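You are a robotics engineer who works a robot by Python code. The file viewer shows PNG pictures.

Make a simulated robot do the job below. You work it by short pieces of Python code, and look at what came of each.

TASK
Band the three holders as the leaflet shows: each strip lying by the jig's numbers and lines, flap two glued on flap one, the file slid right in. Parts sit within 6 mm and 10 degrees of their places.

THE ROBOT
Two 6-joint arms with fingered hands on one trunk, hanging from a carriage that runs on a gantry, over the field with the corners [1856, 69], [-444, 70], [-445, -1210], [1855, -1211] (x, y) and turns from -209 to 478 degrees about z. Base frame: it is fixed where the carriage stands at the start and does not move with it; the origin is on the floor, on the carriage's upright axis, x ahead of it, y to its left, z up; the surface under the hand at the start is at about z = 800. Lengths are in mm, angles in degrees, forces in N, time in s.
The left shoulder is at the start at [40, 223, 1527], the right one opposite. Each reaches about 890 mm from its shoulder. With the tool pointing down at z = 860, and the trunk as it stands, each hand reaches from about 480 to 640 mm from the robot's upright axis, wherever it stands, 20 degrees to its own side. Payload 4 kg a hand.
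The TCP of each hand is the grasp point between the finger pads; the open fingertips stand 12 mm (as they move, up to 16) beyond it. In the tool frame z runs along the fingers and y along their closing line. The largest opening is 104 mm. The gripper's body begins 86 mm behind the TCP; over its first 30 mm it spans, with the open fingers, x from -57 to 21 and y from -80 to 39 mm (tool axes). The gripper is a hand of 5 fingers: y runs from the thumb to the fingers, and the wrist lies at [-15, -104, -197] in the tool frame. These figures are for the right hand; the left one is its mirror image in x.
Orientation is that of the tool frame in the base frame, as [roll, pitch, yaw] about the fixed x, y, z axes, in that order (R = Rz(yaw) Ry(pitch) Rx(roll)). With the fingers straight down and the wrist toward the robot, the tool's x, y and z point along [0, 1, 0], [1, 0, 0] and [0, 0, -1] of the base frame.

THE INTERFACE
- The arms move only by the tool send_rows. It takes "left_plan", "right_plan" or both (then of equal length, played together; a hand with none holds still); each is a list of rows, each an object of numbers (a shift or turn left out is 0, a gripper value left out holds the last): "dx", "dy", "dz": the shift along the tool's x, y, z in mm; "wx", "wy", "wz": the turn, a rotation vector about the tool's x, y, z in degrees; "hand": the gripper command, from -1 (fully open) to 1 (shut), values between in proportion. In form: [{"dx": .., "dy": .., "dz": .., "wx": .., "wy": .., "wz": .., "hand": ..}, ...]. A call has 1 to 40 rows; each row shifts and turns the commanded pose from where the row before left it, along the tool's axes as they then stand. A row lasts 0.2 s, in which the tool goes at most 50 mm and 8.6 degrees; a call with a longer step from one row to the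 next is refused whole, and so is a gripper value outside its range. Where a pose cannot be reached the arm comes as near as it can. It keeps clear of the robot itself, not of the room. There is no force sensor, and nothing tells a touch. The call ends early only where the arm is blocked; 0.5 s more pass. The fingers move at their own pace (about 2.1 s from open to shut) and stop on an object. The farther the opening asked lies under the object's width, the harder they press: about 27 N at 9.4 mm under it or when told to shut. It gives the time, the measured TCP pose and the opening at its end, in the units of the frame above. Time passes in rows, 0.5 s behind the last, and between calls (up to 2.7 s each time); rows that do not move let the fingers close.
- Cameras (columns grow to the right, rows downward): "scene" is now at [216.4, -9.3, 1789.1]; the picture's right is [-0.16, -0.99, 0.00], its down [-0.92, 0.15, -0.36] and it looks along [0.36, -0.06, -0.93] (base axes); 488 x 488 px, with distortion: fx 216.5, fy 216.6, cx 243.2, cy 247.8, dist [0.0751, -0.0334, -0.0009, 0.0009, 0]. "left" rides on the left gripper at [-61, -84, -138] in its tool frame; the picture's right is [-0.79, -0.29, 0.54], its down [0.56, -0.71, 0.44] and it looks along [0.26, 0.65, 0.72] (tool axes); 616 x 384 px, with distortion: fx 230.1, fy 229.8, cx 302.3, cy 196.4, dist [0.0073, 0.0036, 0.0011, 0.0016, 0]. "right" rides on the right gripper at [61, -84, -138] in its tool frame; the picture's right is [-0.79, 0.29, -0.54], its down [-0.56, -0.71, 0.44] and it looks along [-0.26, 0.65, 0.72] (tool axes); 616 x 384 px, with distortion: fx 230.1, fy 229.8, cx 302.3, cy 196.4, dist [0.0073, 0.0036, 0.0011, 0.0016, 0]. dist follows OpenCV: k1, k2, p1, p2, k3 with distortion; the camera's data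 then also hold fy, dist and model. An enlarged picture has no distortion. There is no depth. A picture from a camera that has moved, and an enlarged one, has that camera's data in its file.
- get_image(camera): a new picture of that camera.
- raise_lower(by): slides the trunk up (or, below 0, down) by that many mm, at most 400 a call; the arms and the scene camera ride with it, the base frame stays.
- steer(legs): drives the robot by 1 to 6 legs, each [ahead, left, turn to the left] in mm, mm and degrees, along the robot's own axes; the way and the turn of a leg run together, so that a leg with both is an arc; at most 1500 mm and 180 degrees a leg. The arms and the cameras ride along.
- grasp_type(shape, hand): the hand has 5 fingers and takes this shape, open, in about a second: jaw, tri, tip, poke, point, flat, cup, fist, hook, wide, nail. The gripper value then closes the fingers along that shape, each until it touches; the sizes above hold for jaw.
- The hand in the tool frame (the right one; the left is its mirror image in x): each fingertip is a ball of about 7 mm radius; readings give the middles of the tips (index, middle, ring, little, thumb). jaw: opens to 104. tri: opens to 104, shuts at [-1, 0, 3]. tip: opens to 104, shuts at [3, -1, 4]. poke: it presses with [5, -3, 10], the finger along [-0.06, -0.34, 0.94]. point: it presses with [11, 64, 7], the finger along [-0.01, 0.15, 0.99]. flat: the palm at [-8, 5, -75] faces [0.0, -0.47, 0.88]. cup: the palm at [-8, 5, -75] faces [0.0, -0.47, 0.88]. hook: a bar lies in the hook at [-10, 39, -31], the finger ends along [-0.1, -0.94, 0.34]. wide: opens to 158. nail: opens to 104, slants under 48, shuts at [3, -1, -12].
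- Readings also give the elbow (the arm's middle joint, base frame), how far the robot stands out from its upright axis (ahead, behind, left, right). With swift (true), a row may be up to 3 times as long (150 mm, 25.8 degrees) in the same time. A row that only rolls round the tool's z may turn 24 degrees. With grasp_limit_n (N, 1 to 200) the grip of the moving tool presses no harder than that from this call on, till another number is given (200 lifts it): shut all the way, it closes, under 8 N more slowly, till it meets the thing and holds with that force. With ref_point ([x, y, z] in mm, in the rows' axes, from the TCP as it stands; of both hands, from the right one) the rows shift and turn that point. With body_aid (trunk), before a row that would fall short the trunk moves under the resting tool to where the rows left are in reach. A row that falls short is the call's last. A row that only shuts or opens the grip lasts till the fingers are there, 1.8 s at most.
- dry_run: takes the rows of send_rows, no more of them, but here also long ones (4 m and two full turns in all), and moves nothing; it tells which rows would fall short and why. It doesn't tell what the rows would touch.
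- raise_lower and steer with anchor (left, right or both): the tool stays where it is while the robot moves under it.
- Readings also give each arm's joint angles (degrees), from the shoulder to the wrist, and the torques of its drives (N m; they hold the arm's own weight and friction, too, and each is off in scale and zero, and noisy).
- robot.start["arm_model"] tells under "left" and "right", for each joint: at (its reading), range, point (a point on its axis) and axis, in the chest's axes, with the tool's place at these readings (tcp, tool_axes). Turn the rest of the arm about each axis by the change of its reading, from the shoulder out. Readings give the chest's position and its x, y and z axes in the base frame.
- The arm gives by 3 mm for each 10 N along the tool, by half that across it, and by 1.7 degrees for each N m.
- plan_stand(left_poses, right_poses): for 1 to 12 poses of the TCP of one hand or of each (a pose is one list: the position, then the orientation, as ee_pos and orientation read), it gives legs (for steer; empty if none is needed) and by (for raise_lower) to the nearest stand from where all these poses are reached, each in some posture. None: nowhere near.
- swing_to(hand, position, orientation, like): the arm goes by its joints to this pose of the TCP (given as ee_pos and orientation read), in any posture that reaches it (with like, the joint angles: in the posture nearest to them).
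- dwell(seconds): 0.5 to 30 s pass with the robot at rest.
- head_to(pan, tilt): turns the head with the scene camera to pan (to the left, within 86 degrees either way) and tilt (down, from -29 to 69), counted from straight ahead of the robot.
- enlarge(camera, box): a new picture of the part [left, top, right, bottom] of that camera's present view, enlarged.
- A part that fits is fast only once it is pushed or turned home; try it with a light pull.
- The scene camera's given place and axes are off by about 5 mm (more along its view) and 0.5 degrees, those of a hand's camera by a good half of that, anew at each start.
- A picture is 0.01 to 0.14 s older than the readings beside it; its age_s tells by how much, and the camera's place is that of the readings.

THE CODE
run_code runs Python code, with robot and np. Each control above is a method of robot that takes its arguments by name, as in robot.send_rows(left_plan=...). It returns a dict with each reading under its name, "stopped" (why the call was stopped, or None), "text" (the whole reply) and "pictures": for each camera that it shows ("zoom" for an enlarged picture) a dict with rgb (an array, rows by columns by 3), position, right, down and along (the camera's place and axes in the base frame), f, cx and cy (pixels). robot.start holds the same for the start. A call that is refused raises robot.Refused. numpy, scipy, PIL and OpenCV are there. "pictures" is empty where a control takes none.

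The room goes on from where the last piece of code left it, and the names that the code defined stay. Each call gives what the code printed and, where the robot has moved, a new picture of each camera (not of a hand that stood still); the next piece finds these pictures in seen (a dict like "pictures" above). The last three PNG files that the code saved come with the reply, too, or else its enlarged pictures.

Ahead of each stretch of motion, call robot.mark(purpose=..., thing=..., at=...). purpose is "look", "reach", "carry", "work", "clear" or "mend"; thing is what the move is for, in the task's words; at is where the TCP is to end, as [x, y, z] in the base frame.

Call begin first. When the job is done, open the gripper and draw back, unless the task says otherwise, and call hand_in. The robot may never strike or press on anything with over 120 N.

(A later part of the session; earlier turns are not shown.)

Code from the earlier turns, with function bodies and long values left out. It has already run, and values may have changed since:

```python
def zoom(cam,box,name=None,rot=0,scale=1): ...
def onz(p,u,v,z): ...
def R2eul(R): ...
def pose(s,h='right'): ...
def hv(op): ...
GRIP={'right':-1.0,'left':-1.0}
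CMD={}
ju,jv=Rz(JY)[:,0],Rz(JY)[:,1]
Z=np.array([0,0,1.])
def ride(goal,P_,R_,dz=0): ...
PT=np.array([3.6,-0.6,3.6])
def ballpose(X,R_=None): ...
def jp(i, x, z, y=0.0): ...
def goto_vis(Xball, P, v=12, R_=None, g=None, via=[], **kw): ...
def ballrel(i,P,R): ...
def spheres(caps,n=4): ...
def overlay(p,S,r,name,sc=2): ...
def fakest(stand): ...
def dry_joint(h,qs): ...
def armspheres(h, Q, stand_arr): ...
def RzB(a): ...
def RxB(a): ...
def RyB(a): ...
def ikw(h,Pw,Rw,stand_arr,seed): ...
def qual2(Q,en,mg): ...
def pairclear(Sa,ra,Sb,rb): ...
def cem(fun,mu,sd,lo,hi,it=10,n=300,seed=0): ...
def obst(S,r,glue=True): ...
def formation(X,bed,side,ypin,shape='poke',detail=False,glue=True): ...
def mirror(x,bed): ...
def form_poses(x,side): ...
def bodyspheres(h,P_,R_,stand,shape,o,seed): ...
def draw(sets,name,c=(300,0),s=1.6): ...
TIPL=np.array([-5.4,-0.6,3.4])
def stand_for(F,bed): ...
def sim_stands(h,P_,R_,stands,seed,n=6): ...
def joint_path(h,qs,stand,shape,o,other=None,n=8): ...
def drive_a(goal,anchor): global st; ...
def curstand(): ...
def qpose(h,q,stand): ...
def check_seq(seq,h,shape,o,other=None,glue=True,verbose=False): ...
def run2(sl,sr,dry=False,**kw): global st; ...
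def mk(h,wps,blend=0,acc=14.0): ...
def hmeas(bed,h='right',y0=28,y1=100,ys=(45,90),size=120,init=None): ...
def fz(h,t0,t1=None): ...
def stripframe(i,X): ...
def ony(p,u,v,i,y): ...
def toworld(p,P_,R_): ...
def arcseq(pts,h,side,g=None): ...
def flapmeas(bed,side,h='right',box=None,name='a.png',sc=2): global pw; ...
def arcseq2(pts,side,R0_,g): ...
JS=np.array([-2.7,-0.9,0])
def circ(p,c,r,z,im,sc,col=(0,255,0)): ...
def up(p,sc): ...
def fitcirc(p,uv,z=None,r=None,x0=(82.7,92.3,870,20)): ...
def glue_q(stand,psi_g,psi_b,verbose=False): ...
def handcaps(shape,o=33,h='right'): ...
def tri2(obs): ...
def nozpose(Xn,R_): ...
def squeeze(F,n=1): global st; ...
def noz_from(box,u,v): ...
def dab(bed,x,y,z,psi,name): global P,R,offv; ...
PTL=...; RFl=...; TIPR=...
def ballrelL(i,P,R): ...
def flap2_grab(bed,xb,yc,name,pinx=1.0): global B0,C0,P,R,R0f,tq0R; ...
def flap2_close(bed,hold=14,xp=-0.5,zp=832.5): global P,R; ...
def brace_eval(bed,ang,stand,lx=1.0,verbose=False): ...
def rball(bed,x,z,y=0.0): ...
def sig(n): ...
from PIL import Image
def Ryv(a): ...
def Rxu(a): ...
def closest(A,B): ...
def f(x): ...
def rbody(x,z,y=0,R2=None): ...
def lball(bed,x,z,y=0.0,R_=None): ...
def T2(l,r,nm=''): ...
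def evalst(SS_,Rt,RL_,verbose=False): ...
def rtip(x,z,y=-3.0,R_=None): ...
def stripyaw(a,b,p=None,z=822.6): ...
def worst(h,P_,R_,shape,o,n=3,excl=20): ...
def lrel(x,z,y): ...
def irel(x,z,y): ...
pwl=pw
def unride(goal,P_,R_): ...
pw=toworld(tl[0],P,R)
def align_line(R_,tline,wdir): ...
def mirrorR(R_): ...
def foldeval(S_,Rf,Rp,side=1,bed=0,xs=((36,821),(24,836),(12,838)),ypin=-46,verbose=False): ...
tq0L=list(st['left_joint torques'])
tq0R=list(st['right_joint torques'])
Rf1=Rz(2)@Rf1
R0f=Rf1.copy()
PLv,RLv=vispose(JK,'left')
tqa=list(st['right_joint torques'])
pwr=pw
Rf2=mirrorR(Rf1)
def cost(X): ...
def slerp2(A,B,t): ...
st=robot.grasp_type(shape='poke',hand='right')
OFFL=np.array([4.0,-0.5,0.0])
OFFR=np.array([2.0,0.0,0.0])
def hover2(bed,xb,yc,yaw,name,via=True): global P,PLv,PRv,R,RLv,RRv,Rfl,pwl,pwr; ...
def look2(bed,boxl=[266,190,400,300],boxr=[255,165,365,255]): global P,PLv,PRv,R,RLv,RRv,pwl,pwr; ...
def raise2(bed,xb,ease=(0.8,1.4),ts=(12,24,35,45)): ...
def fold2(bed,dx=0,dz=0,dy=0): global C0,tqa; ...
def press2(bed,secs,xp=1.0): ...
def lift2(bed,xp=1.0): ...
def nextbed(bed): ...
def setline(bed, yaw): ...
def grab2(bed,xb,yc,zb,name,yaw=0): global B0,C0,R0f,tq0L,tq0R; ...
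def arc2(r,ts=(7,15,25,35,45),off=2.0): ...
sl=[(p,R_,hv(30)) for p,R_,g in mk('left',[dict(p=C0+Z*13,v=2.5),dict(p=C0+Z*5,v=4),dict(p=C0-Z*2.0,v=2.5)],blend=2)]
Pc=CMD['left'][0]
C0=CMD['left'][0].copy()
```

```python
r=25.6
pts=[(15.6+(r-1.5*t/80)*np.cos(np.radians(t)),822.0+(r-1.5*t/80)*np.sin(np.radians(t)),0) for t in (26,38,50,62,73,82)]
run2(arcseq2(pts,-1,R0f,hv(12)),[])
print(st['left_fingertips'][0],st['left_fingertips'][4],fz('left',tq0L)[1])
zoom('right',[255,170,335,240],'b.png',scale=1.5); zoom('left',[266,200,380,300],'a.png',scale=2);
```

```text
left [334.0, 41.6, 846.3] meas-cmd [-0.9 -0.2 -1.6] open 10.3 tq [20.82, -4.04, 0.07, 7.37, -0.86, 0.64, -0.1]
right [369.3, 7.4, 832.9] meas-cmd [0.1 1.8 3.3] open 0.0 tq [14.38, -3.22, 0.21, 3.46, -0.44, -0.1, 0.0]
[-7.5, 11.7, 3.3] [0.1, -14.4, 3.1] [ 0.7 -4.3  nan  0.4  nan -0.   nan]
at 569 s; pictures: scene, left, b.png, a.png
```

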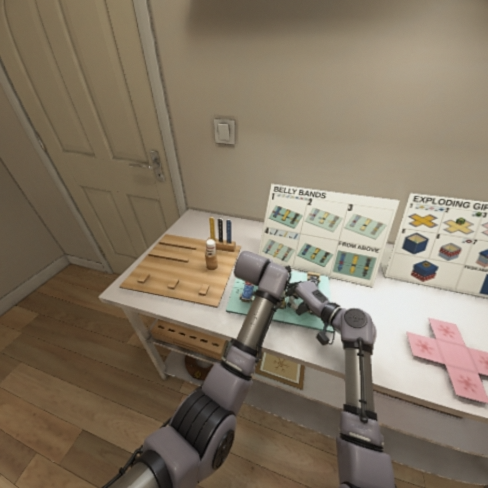

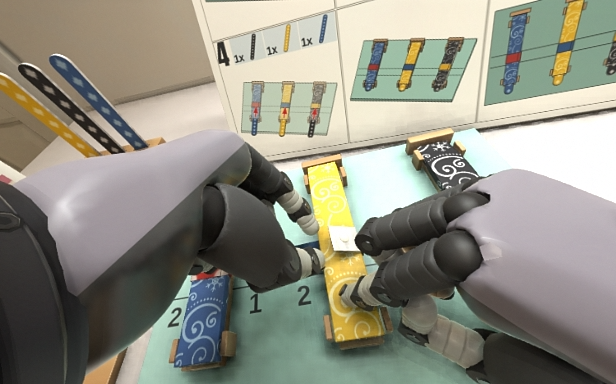

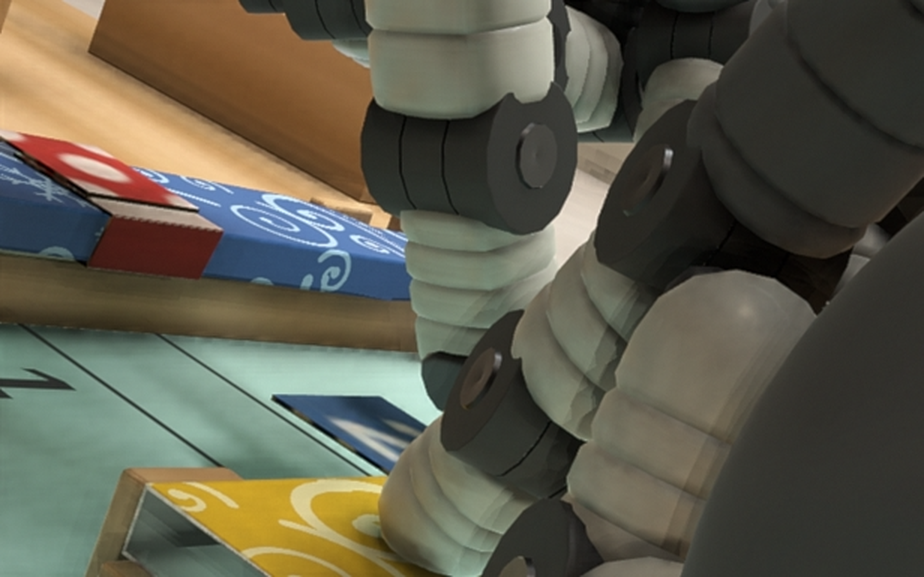

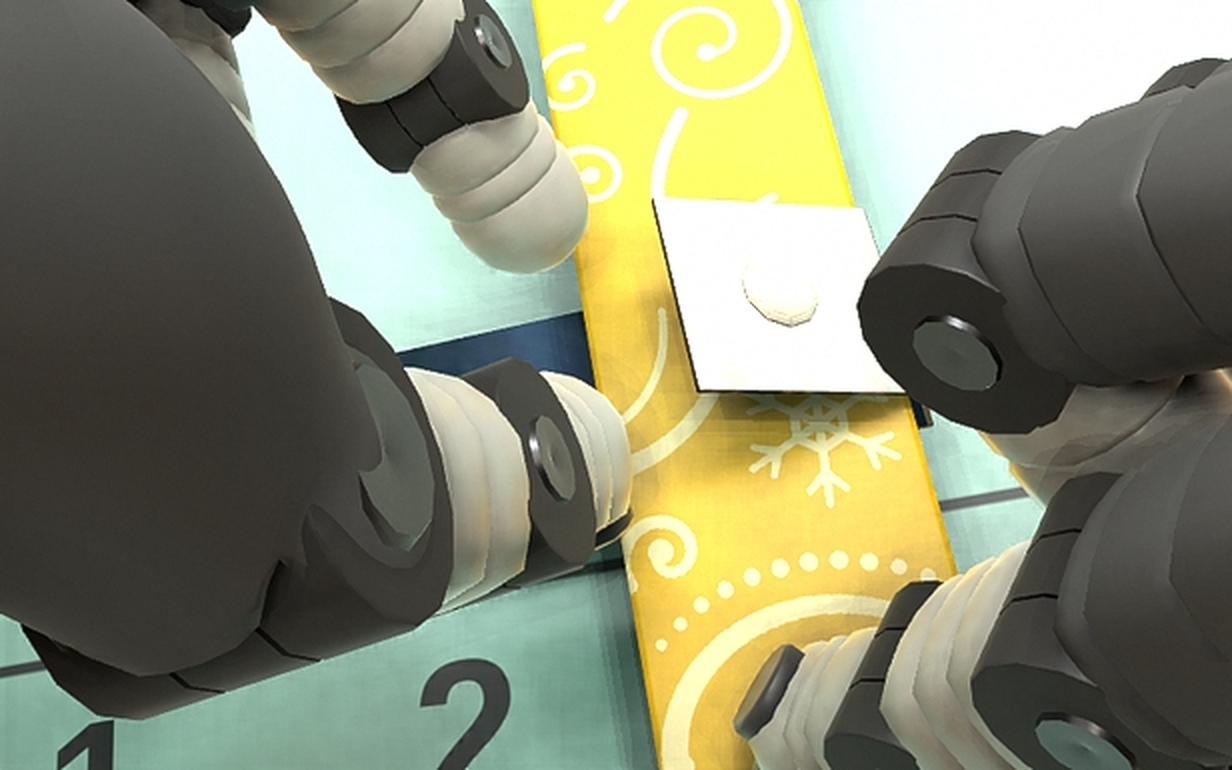

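```python
print(PT,PTL,TIPL,TIPR,OFFL,OFFR)
print('R0f',R0f.round(3)); print('Rf2',Rf2.round(3)); print('RFl',RFl.round(3)); print('Rf1',Rf1.round(3))
print(np.array(st['left_fingertips']),st['left_opening'])
for c in ['scene','left','right']:
    Image.fromarray(robot.get_image(camera=c)['pictures'][c]['rgb']).resize((976,976) if c=='scene' else (1232,768),Image.BICUBIC).save(c+'.png')
```

```text
[ 3.6 -0.6  3.6] [-3.6 -0.6  3.6] [-5.4 -0.6  3.4] [ 5.1 -0.6  3. ] [ 4.  -0.5  0. ] [2. 0. 0.]
R0f [[-0.89 -0.29  0.35]
 [-0.28  0.96  0.09]
 [-0.36 -0.02 -0.93]]
Rf2 [[-0.89 -0.29  0.35]
 [-0.29  0.95  0.06]
 [-0.36 -0.05 -0.93]]
RFl [[-0.91 -0.27  0.32]
 [-0.27  0.96  0.06]
 [-0.32 -0.03 -0.95]]
Rf1 [[-0.93  0.11 -0.36]
 [ 0.12  0.99 -0.01]
 [ 0.36 -0.05 -0.93]]
[[ -7.5  11.7   3.3]
 [ 10.4  -4.4 -46.9]
 [ 25.8  -6.8 -55.2]
 [ 42.   -9.4 -61.6]
 [  0.1 -14.4   3.1]] 10.3
at 569 s; pictures: scene.png, left.png, right.png
```

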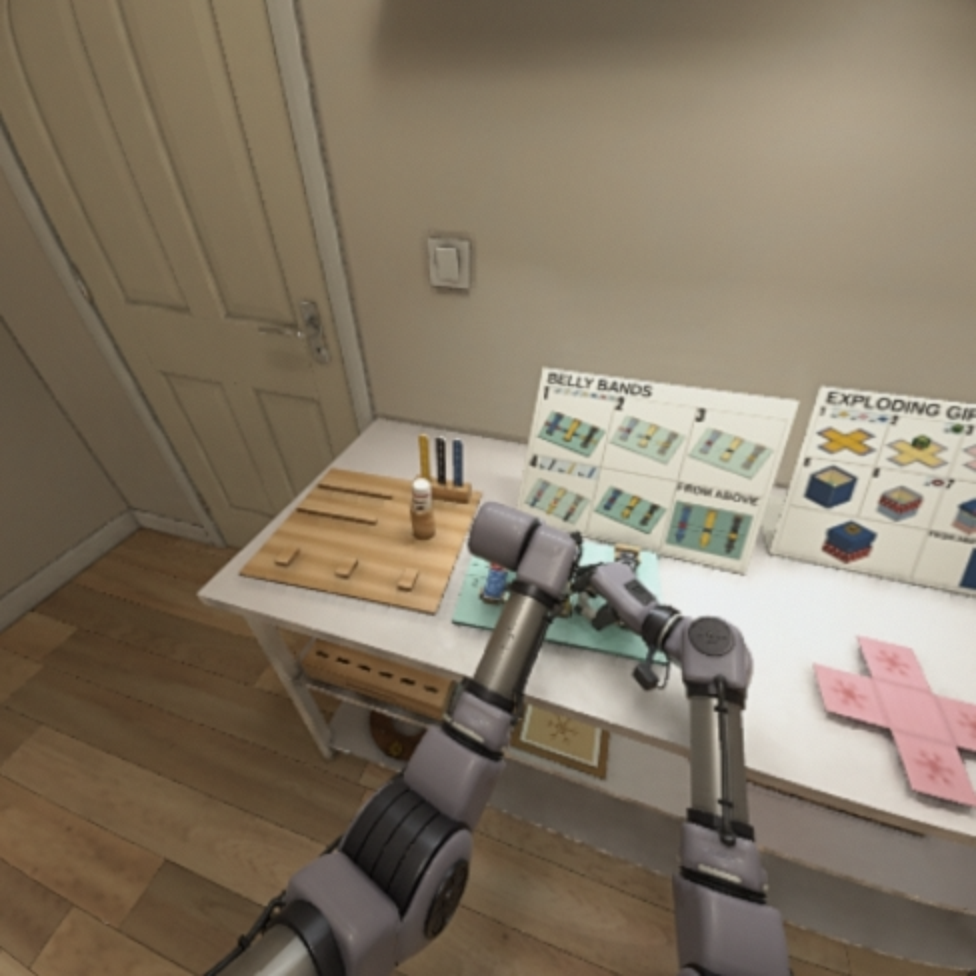

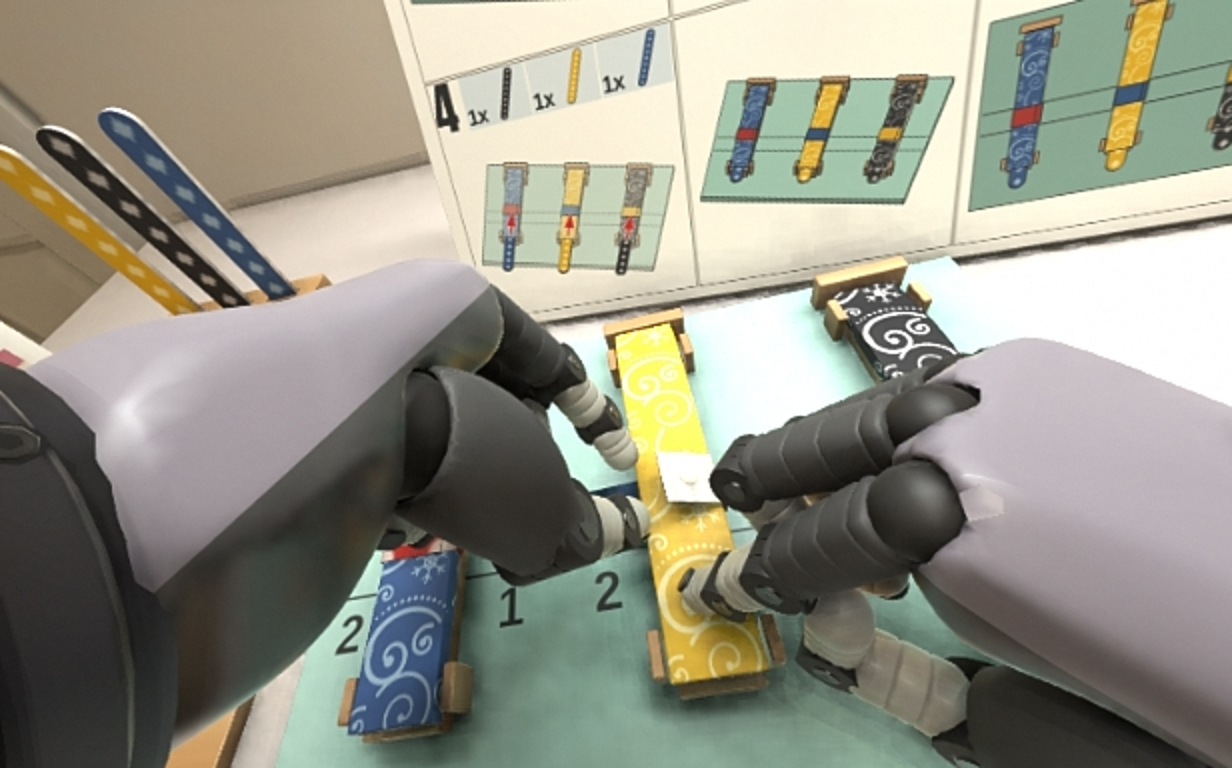

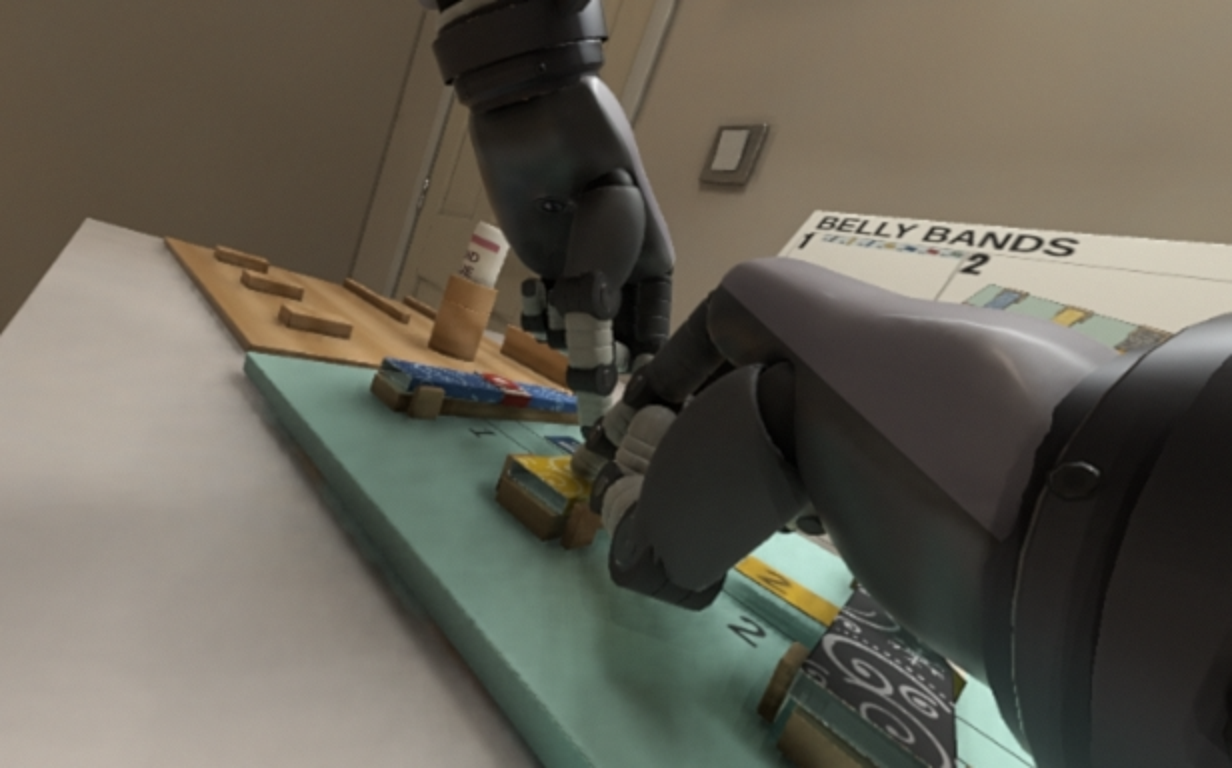

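```python
look2(1,boxl=[280,200,380,280],boxr=[255,185,325,255])
print(CMD['left'][0],st['left_ee_pos'],st['left_orientation'],R2eul(CMD['left'][1]))
print(R2eul(RLv))
T=np.array(st['left_fingertips']);Pm,Rm=pose(st,'left')
for k in (0,4): print(stripframe(1,Pm+Rm@T[k]-JS))
```

```text
vis [371.61   9.11 833.13] [ 136.39  -16.17 -124.48] n 2 rms 0.01 read [368.93   7.57 831.92] vis-cmd [2.46 3.47 3.52]
pin ball [ -1.11 -39.04 834.58]
vis [339.06  42.03 846.4 ] [-178.78   21.17 -162.44] n 3 rms 0.02 read [334.76  42.95 845.35] vis-cmd [ 4.13  0.26 -1.54]
[[-17.07  12.17 845.8 ]
 [-18.79 -14.88 843.76]]
[334.93  41.77 847.94] [334.0, 41.6, 846.3] [-178.8, 21.1, -162.4] [-178.86   21.26 -162.75]
[-178.78   21.17 -162.44]
[-19.39  12.87 845.69]
[-21.08 -14.19 843.65]
at 569 s; pictures: b.png, a.png
```

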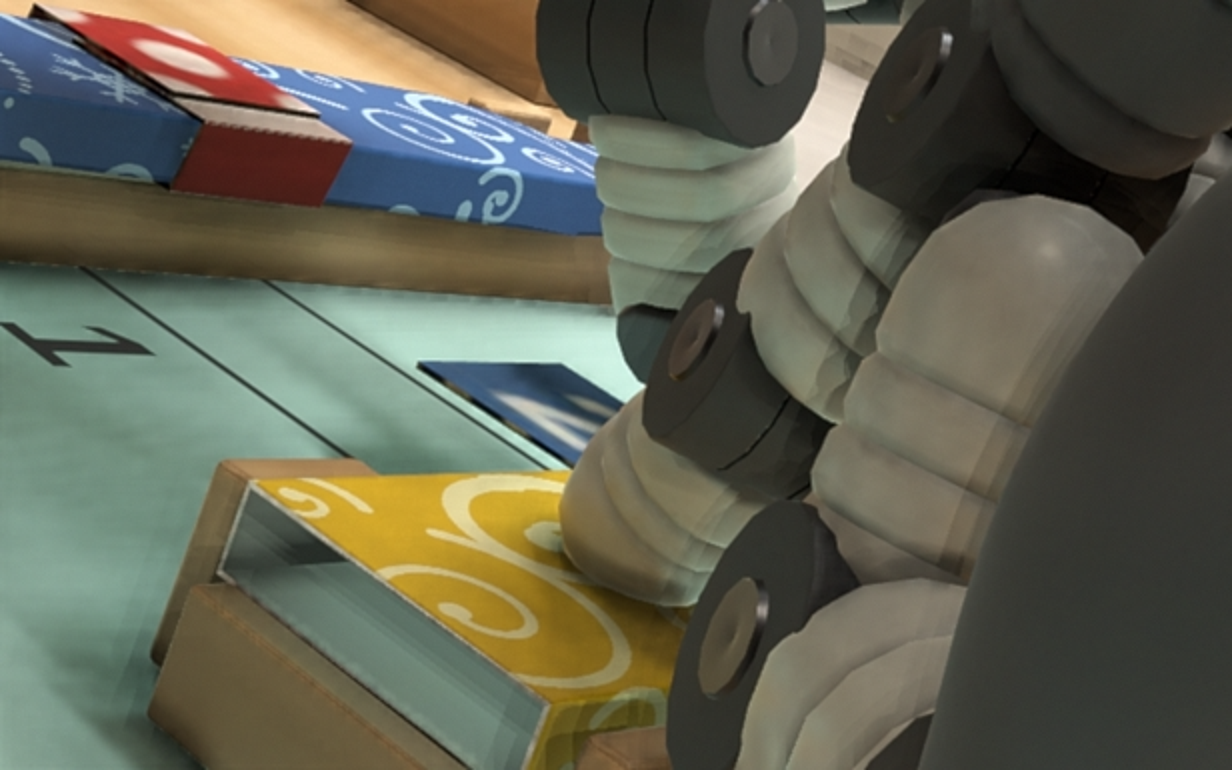

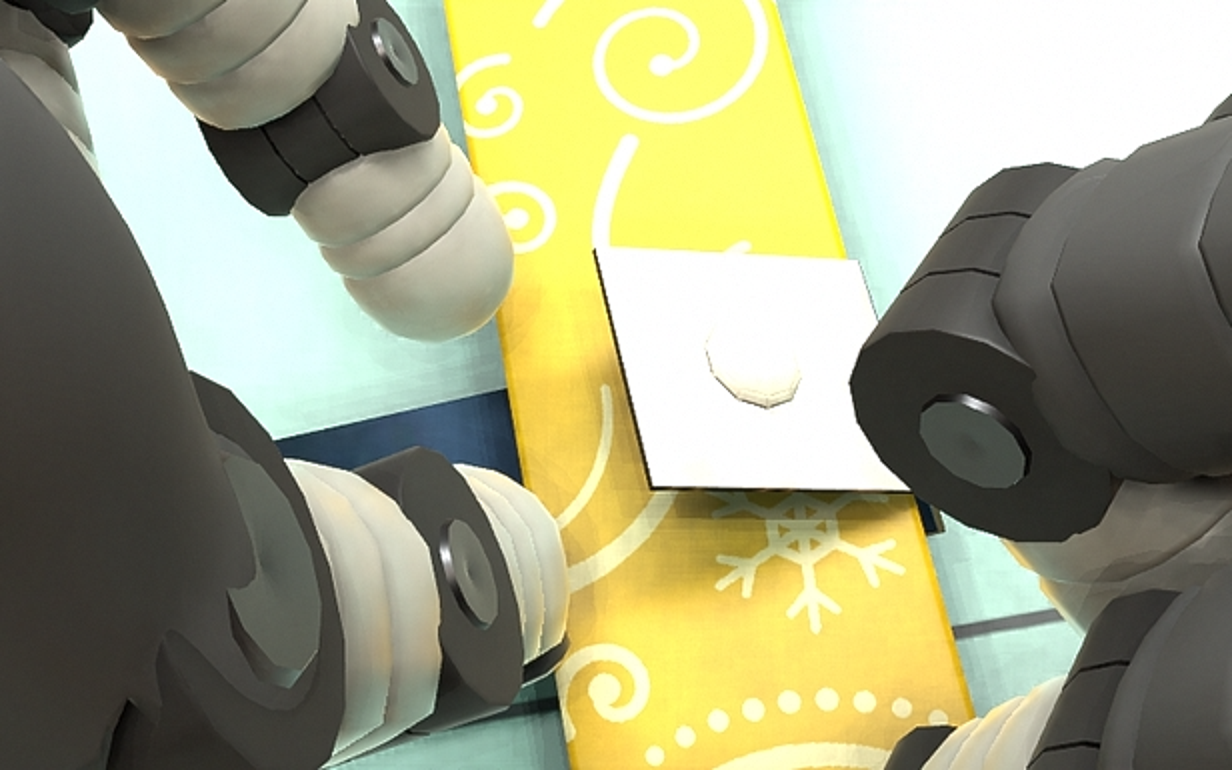

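```python
Rn=Rxu(-3.7)@R0f
T20=np.array([[-7.4,16.8,3.3],[0.1,-19.2,3.1]]); print('line',[(Rn@(T20[0]-T20[1]))@a for a in (ju,jv,Z)])
MIDL=T20.mean(0)
OFFLv=PLv-CMD['left'][0]; print(OFFLv)
def Lpose(bed,x,z,y,R_,off): return jp(bed,x,z,y)-R_@MIDL-off
off=np.array([4.1,0.2,-0.8])
Pa=Lpose(1,-47,843,0.3,Rn,off); Pb=Lpose(1,-52.5,828.5,0.3,Rn,off)
robot.mark(purpose='mend',thing='flap two of the blue strip',at=[float(v) for v in (Pb-Z*7).round()])
sl=mk('left',[dict(p=Pa,R=Rn,v=12,w=3),dict(p=Pb,v=7)],blend=8); sl=[(p,R_,hv(29)) for p,R_,g in sl]
o=check_seq(sl,'left','tip',30); print(len(sl), worst('left',Pb-Z*7,Rn,'tip',29))
run2(sl,[],grasp_limit_n=30)
look2(1,boxl=[280,200,380,280],boxr=[255,185,325,255]); print(st['left_fingertips'],st['left_opening'])
```

```text
line [np.float64(-0.19871237860662597), np.float64(36.769427075135546), np.float64(-0.5096527807026378)]
[ 4.13  0.26 -1.54]
min qual 9 obst 2 other 999
5 (15, [(0, [57.0, -19.0, 823.0], np.float64(8.5)), (0, [55.0, 24.0, 821.0], np.float64(7.5)), (7, [-13.0, 13.0, 850.0], np.float64(11.0))])
left [301.2, 39.9, 831.2] meas-cmd [ 0.7 -0.3  0.3] open 26.2 tq [21.39, -2.57, -0.05, 7.91, -0.81, 0.8, -0.04]
right [369.3, 7.4, 832.9] meas-cmd [0.1 1.8 3.3] open 0.0 tq [14.18, -3.36, 0.29, 3.64, -0.39, -0.14, -0.01]
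vis [371.37   9.16 833.18] [ 136.38  -16.18 -124.48] n 2 rms 0.00 read [368.93   7.58 831.93] vis-cmd [2.22 3.52 3.57]
pin ball [ -1.35 -38.97 834.63]
vis [304.92  40.61 831.  ] [-175.16   20.54 -161.2 ] n 2 rms 0.01 read [300.98  40.45 830.6 ] vis-cmd [4.46 0.41 0.09]
[[-52.96  21.55 828.4 ]
 [-51.43 -20.11 829.9 ]]
[[-7.1, 19.6, 3.8], [10.4, -4.4, -46.9], [25.8, -6.8, -55.2], [42.0, -9.4, -61.6], [0.0, -21.5, 3.0]] 26.2
at 570 s; pictures: scene, left, b.png, a.png
```

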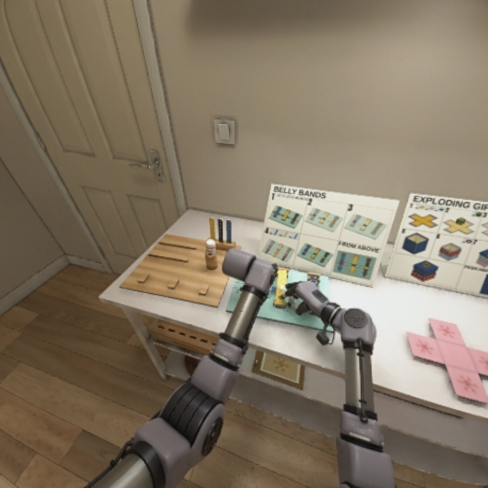

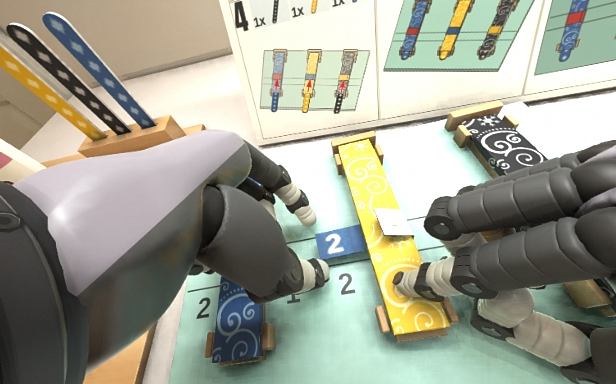

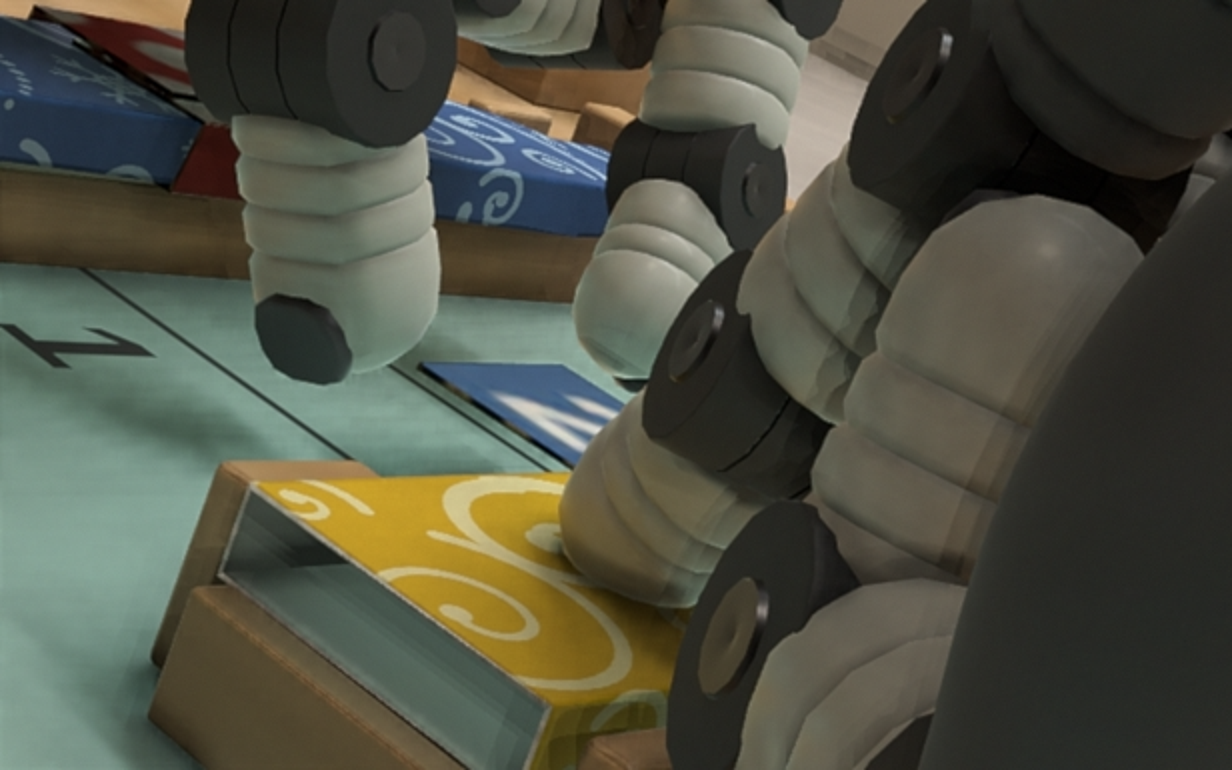

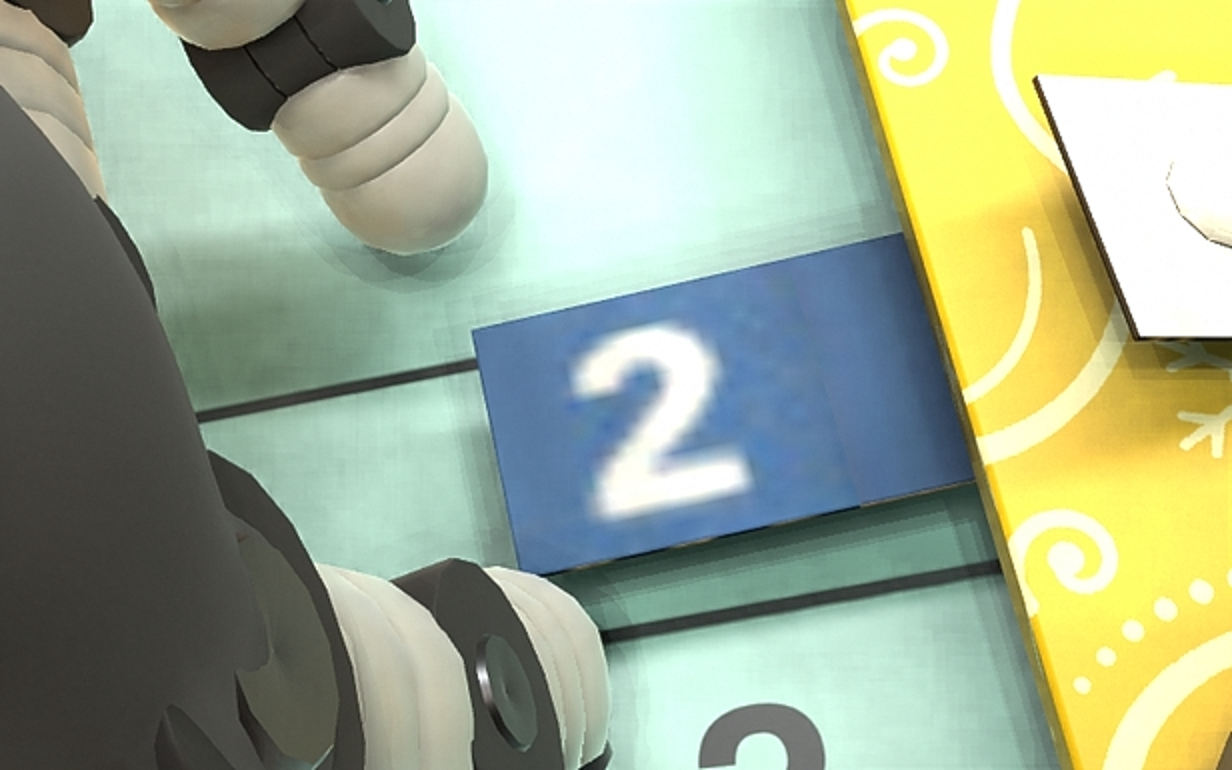

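```python
def T2b(bed,l,r,nm=''):
    X,e=tri2([(pwl,l[0]/2,l[1]/2),(pwr,r[0]/2,r[1]/2)]); s=stripframe(bed,X); print(nm,s.round(1),e); return s
T2b(1,(472,330),(563,366),'rear'); T2b(1,(521,578),(420,362),'front')
for nm,u,v in [('rear',472,330),('front',521,578),('Br',795,257),('Bf',860,505),('holder r',903,234),('holder f',975,481)]:
    print(nm,stripframe(1,onz(pwl,u/2,v/2,822.6)).round(1))
def proj(p,X):
    d=np.array(X)-p['position']; z=d@p['along']; return np.array([p['cx']+p['f']*(d@p['right'])/z,p['cy']+p['f']*(d@p['down'])/z]),z
T=np.array(st['left_fingertips'])
for k in (0,4):
    X=PLv+RLv@T[k]
    for p in (pwl,pwr):
        uv,z=proj(p,X); print(k,(uv*2).round(),'px/mm',round(2*p['f']/z,2))
```

```text
rear [-50.9   9.8 823.3] [0.01, 0.01]
front [-50.1 -11.1 823.4] [0.03, 0.03]
rear [-51.   10.1 822.6]
front [-50.2 -10.8 822.6]
Br [-24.3  11.  822.6]
Bf [-24.1 -10.  822.6]
holder r [-15.5  11.2 822.6]
holder f [-15.5  -9.7 822.6]
0 [417. 180.] px/mm 12.14
0 [642. 315.] px/mm 9.78
4 [509. 674.] px/mm 14.09
4 [363. 286.] px/mm 11.26
at 570 s; pictures: none, as the robot has not moved
```

```python
R0f=Rn
tq0L=list(st['left_joint torques'])
def cornerlift(bed,d,name,L=28.0,ts=(8,16,26,36,46,54,60)):
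    global Pc
    Pc=CMD['left'][0]+ju*d[0]+jv*d[1]+Z*d[2]
    robot.mark(purpose='work',thing='flap two of the %s strip'%name,at=[float(v) for v in (Pc+ju*14+Z*23).round()])
    sl=[(p,R_,hv(27.5)) for p,R_,g in mk('left',[dict(p=Pc,v=3.5)])]
    run2(sl+[(Pc+Z*0.3,R0f,hv(14))]+[(Pc+Z*0.7,R0f,hv(14))]*4,[],grasp_limit_n=2.5)
    print(st['left_fingertips'][0],st['left_fingertips'][4],fz('left',tq0L)[1])
    if st['left_opening']<22.5:
        t0=np.radians(3)
        run2([(Pc+Z*0.7+ju*L*(np.cos(t0)-np.cos(t))+Z*L*(np.sin(t)-np.sin(t0)),R0f,hv(14)) for t in np.radians(ts)],[])
        print(st['left_fingertips'][0],st['left_fingertips'][4])
cornerlift(1,(-0.7,-1.5,-7.7),'blue')
look2(1,boxl=[280,200,380,280],boxr=[255,185,325,255])
```

```text
left [299.4, 40.4, 822.1] meas-cmd [-0.5  1.8 -1.8] open 15.4 tq [20.33, -3.06, -0.16, 6.95, -0.78, 0.61, -0.08]
right [369.4, 7.6, 832.9] meas-cmd [0.2 2.  3.3] open 0.0 tq [14.26, -3.57, 0.24, 3.76, -0.44, -0.07, -0.03]
[-7.1, 12.7, 3.2] [-0.2, -16.2, 3.3] [ 1.5 -7.4  nan  2.4  nan  1.6  nan]
left [313.5, 41.2, 845.7] meas-cmd [-0.3  1.2 -1. ] open 11.5 tq [21.95, -3.47, -0.23, 7.12, -0.79, 0.66, 0.01]
right [369.5, 7.6, 832.9] meas-cmd [0.3 2.  3.3] open 0.0 tq [14.31, -3.71, 0.29, 3.85, -0.4, -0.13, -0.02]
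[-7.1, 13.4, 4.1] [0.0, -15.0, 2.5]
Traceback (most recent call last):
  File "code23", line 10, in refpatch_match
    Y,sc=match(ref,X,name,h=h,search=search,s=s)
         ~~~~~^^^^^^^^^^^^^^^^^^^^^^^^^^^^^^^^^^
  File "code14", line 28, in match
    a=patch(V(ref),X,h,s); b=patch(V(name),X,h+search,s)
  File "code14", line 23, in patch
    return ortho(others+[best[1]],X[0]-h,X[0]+h,X[1]-h,X[1]+h,X[2],s=s,grid=0)
  File "code5", line 34, in ortho
    uv=proj(p,P).reshape(X.shape+(2,)).astype(np.float32)
       ^^^^^^^^^^^^^^^^^
AttributeError: 'tuple' object has no attribute 'reshape'
at 575 s; pictures: scene, left, 2032_zoom.png, 2033_zoom.png, 2034_zoom.png
```

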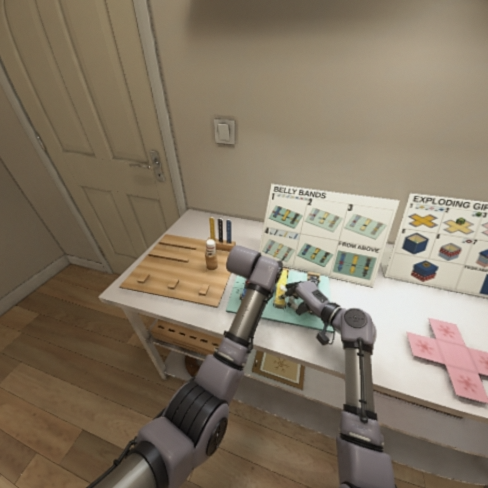

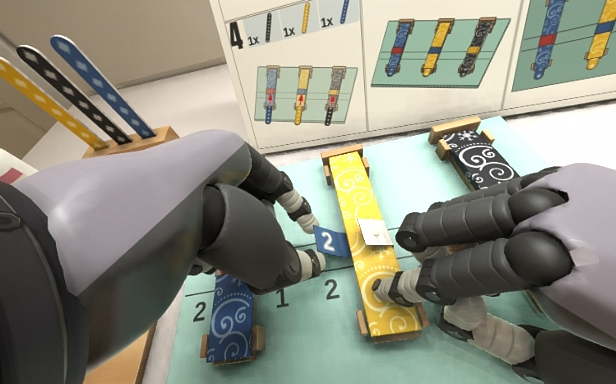

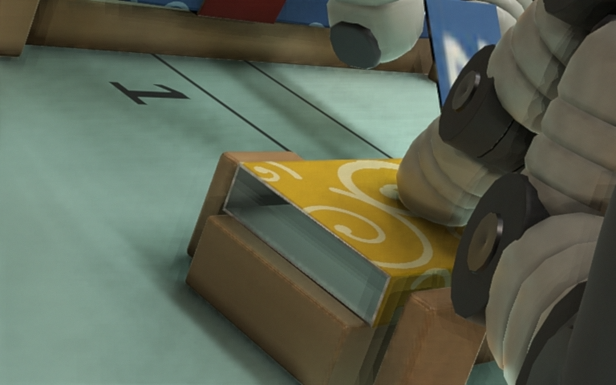

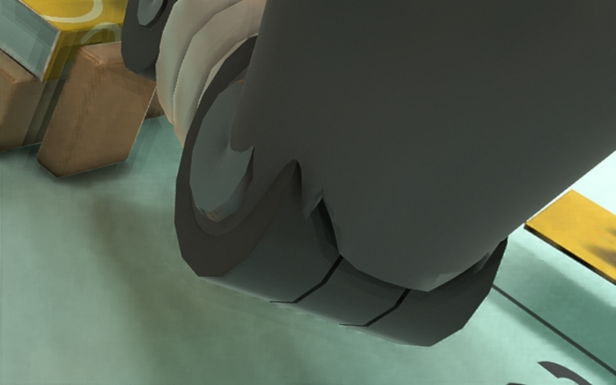

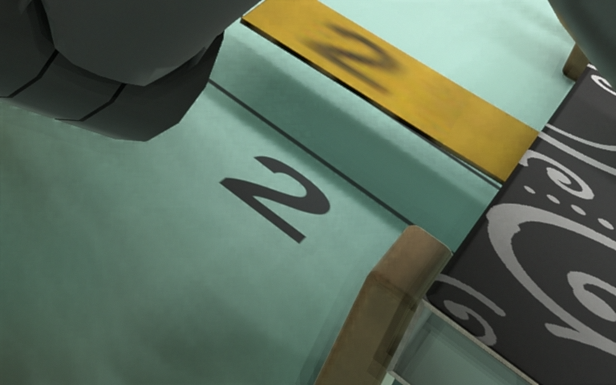

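```python
import linecache,re
found=[]
for k,v in list(linecache.cache.items()):
    if isinstance(k,str) and k.startswith('code') and len(v)>2:
        src=''.join(v[2])
        for m in re.finditer(r'^def proj\(.*?(?=^\S)',src+'\nX',re.S|re.M): found.append((k,m.group(0)))
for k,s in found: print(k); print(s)
```

```text
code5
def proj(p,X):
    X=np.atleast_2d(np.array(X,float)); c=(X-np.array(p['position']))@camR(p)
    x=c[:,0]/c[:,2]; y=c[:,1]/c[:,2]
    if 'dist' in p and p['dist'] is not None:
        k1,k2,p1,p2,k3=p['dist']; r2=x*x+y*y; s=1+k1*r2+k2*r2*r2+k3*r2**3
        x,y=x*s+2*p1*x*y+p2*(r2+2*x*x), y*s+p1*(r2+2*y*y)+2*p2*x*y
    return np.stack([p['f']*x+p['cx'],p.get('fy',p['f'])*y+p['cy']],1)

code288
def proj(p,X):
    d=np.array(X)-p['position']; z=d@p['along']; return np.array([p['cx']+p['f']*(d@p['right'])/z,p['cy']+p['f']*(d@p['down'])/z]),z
at 575 s; pictures: none, as the robot has not moved
```

```python
exec(found[0][1])
look2(1,boxl=[280,200,380,280],boxr=[250,170,330,240])
```

```text
vis [371.65   9.31 833.17] [ 136.39  -16.16 -124.49] n 2 rms 0.01 read [369.07   7.8  831.92] vis-cmd [2.5  3.67 3.56]
pin ball [ -1.06 -38.84 834.62]
vis [316.97  40.74 844.62] [-175.25   20.49 -161.21] n 2 rms 0.01 read [313.26  40.82 844.82] vis-cmd [ 3.16  0.78 -2.08]
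[[-39.6   14.49 842.24]
 [-40.91 -14.77 843.45]]
at 575 s; pictures: b.png, a.png
```

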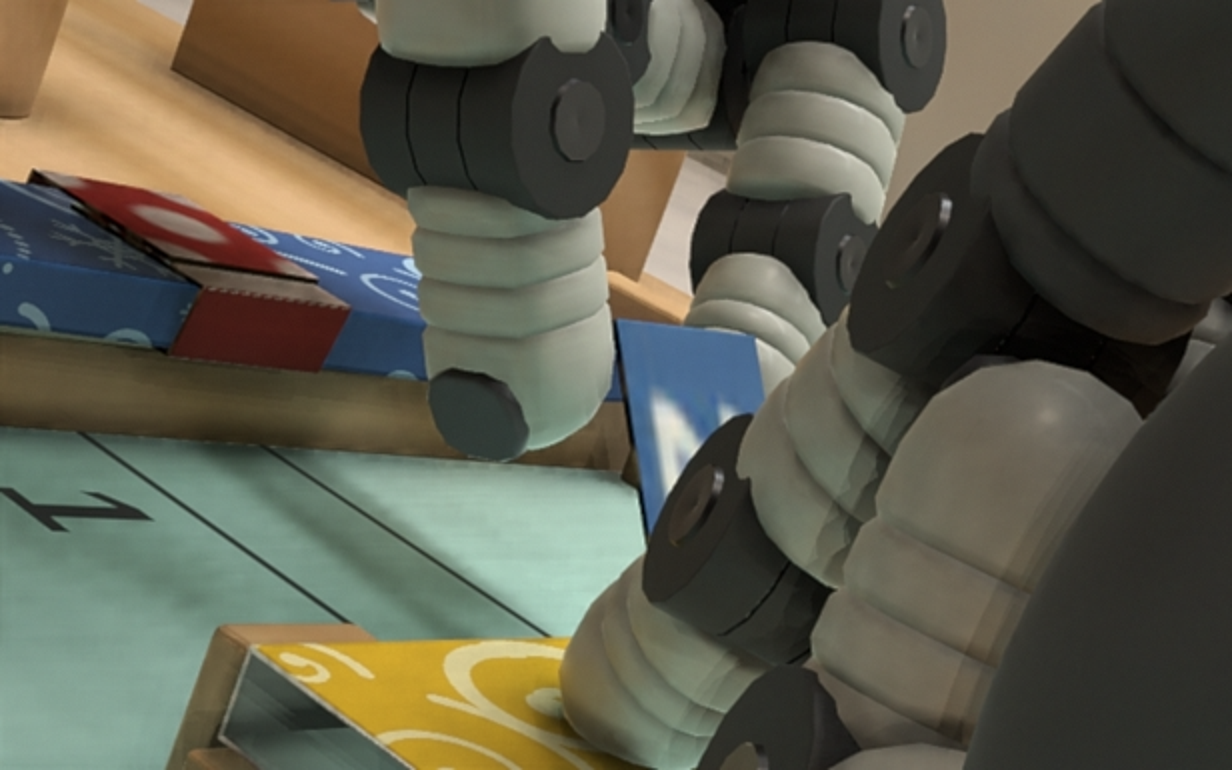

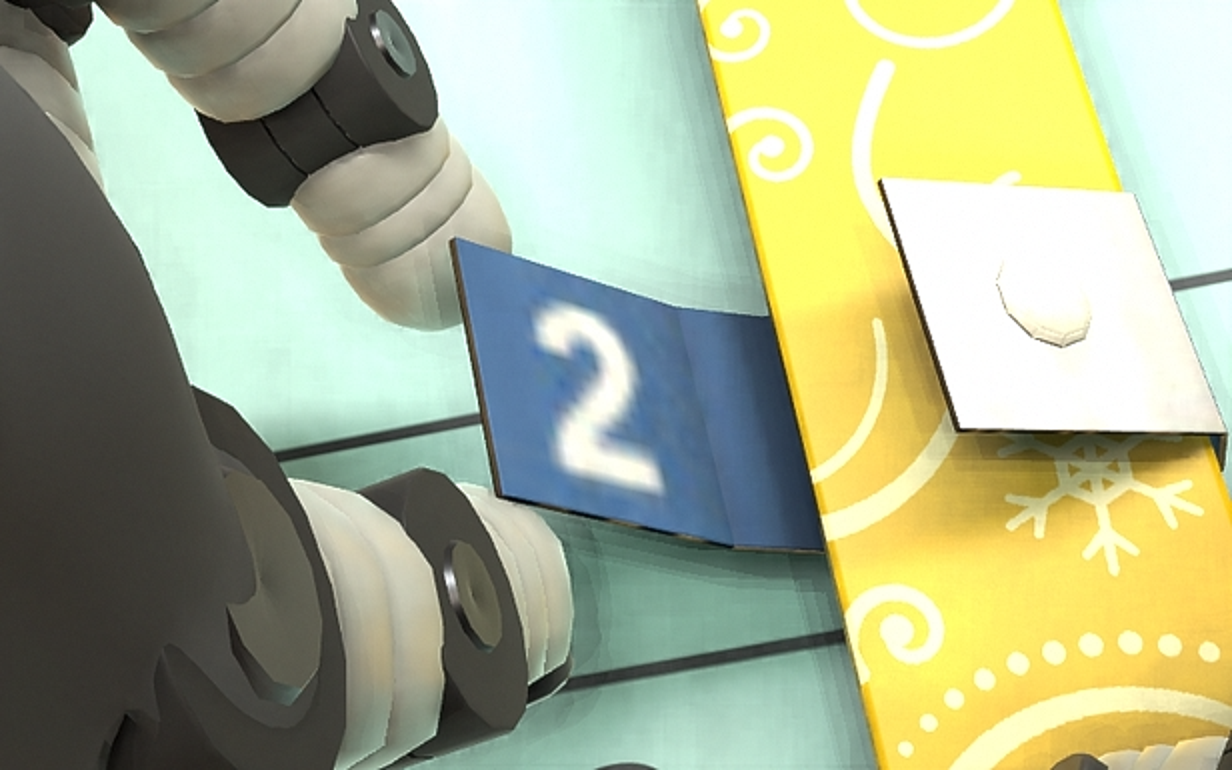

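```python
C0=CMD['left'][0].copy(); B0=np.array([39.4,843.8])
def fold2b(bed,dx=0,dz=0,dy=0):
    global C0,tqa
    C0=C0+jv*dy
    pts=[(39,842.5),(38,839.5),(36,835.5),(33.5,832),(31,830.5),(29.3,830),(27.6,830),(26.8,832.5),(24.5,835.6),(21,837.3),(18.2,837.5)]
    f=np.nanmedian(fz('right',tq0R)[1]); d=float(np.clip((7-f)*0.7,0,3)); print('pin',f,d)
    sr=mk('right',[dict(p=CMD['right'][0]-Z*(d+0.01),v=1.5)])
    tqa=list(st['left_joint torques'])
    run2(arcseq2([(x+dx,z+dz,0) for x,z in pts],-1,R0f,hv(2)),sr,grasp_limit_n=6)
    print('pin',fz('right',tq0R)[1],'left',fz('left',tqa)[1])
robot.mark(purpose='work',thing='flap two of the blue strip',at=[float(v) for v in arcseq2([(18.2,837.5,0)],-1,R0f,0)[0][0].round()])
fold2b(1)
look2(1,boxl=[285,205,385,285],boxr=[260,170,340,240])
```

```text
pin 6.0 0.7
left [331.7, 41.8, 839.6] meas-cmd [-3.2 -0.2 -0.8] open 0.2 tq [22.0, -6.67, 0.06, 7.36, 0.27, 0.89, 0.04]
right [369.2, 7.8, 833.0] meas-cmd [0.  2.2 4.1] open 0.0 tq [13.96, -3.85, 0.41, 3.16, -0.27, -0.27, -0.05]
pin [6.6 1.4 nan 7.8 5.1 6.7 nan] left [ -0.1 -39.2   nan  -0.6   nan  -1.9   nan]
vis [371.42   9.36 833.28] [ 136.3   -16.18 -124.52] n 2 rms 0.01 read [368.8    7.88 832.04] vis-cmd [2.26 3.72 4.38]
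pin ball [ -1.29 -38.77 834.74]
Traceback (most recent call last):
  File "code269", line 20, in look2
    PLv,RLv=vispose(JK,'left'); P,R=PLv,RLv; print(ballrelL(bed,P,R))
            ~~~~~~~^^^^^^^^^^^
  File "code30", line 14, in vispose
    tl=quickview(name,keys,h); x,n,e=locate(name,keys,**kw); P,R=toolpose(tl[0],h); o=V(name)[0]['position']
                                     ~~~~~~^^^^^^^^^^^^^^^^
  File "code28", line 18, in locate
    s=least_squares(res,np.zeros(6),loss='soft_l1',f_scale=2); return s.x,len(ob),float(np.sqrt(np.mean(res(s.x)[:-6]**2))*0.1)
  File "code28", line 17, in res
    d=Rot.from_rotvec(np.radians(x[3:])).apply(D); return np.r_[np.cross(X-o-x[:3],d).ravel()/0.1,x[:3]/3,x[3:]/rot]
ValueError: Expected input of shape (3,) or (P, 3), got (0,).
at 579 s; pictures: scene, left, b.png
```

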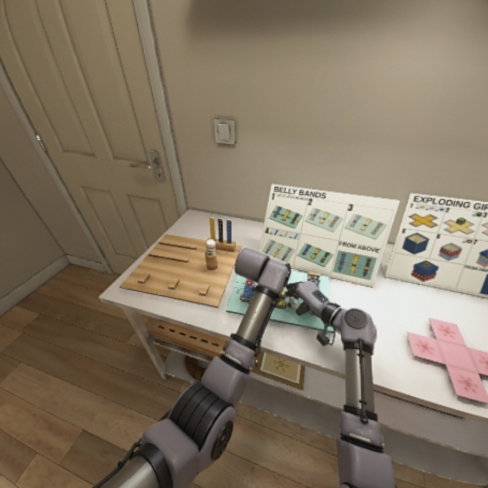

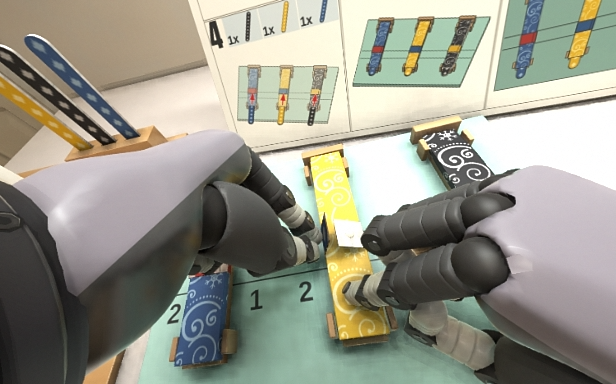

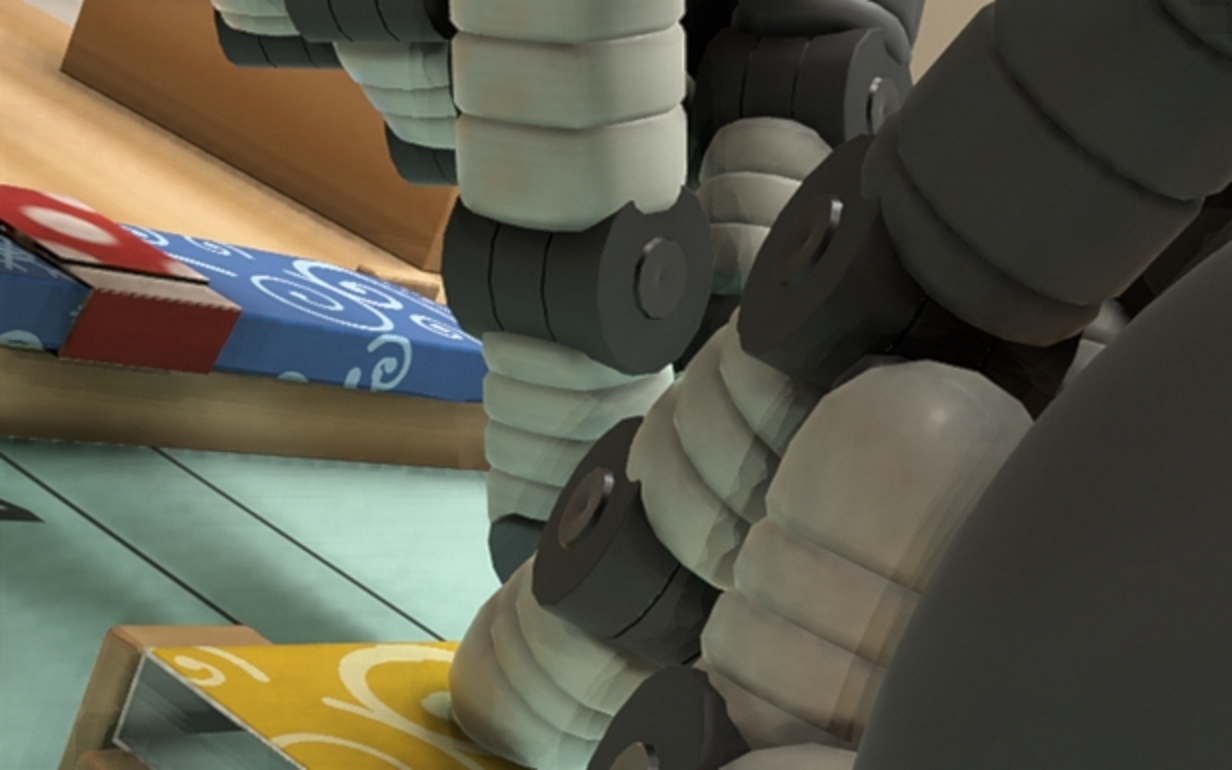

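```python
PLv=pose(st,'left')[0]+np.array([3.7,0,-0.3]); RLv=pose(st,'left')[1]; P,R=PLv,RLv
print(ballrelL(1,P,R),st['left_fingertips'])
flapmeas(1,-1,h='left',box=[290,205,370,275],name='a.png',sc=2); pwl=pw
zoom('left',[300,270,400,350],'b.png',scale=1.5)
```

```text
[[-19.55   3.43 837.42]
 [-26.13  -5.73 835.96]] [[-6.5, 2.9, 4.2], [10.7, -4.4, -52.7], [26.4, -6.3, -59.6], [42.0, -8.7, -66.3], [2.0, -4.6, 3.2]]
at 582 s; pictures: a.png, b.png
```

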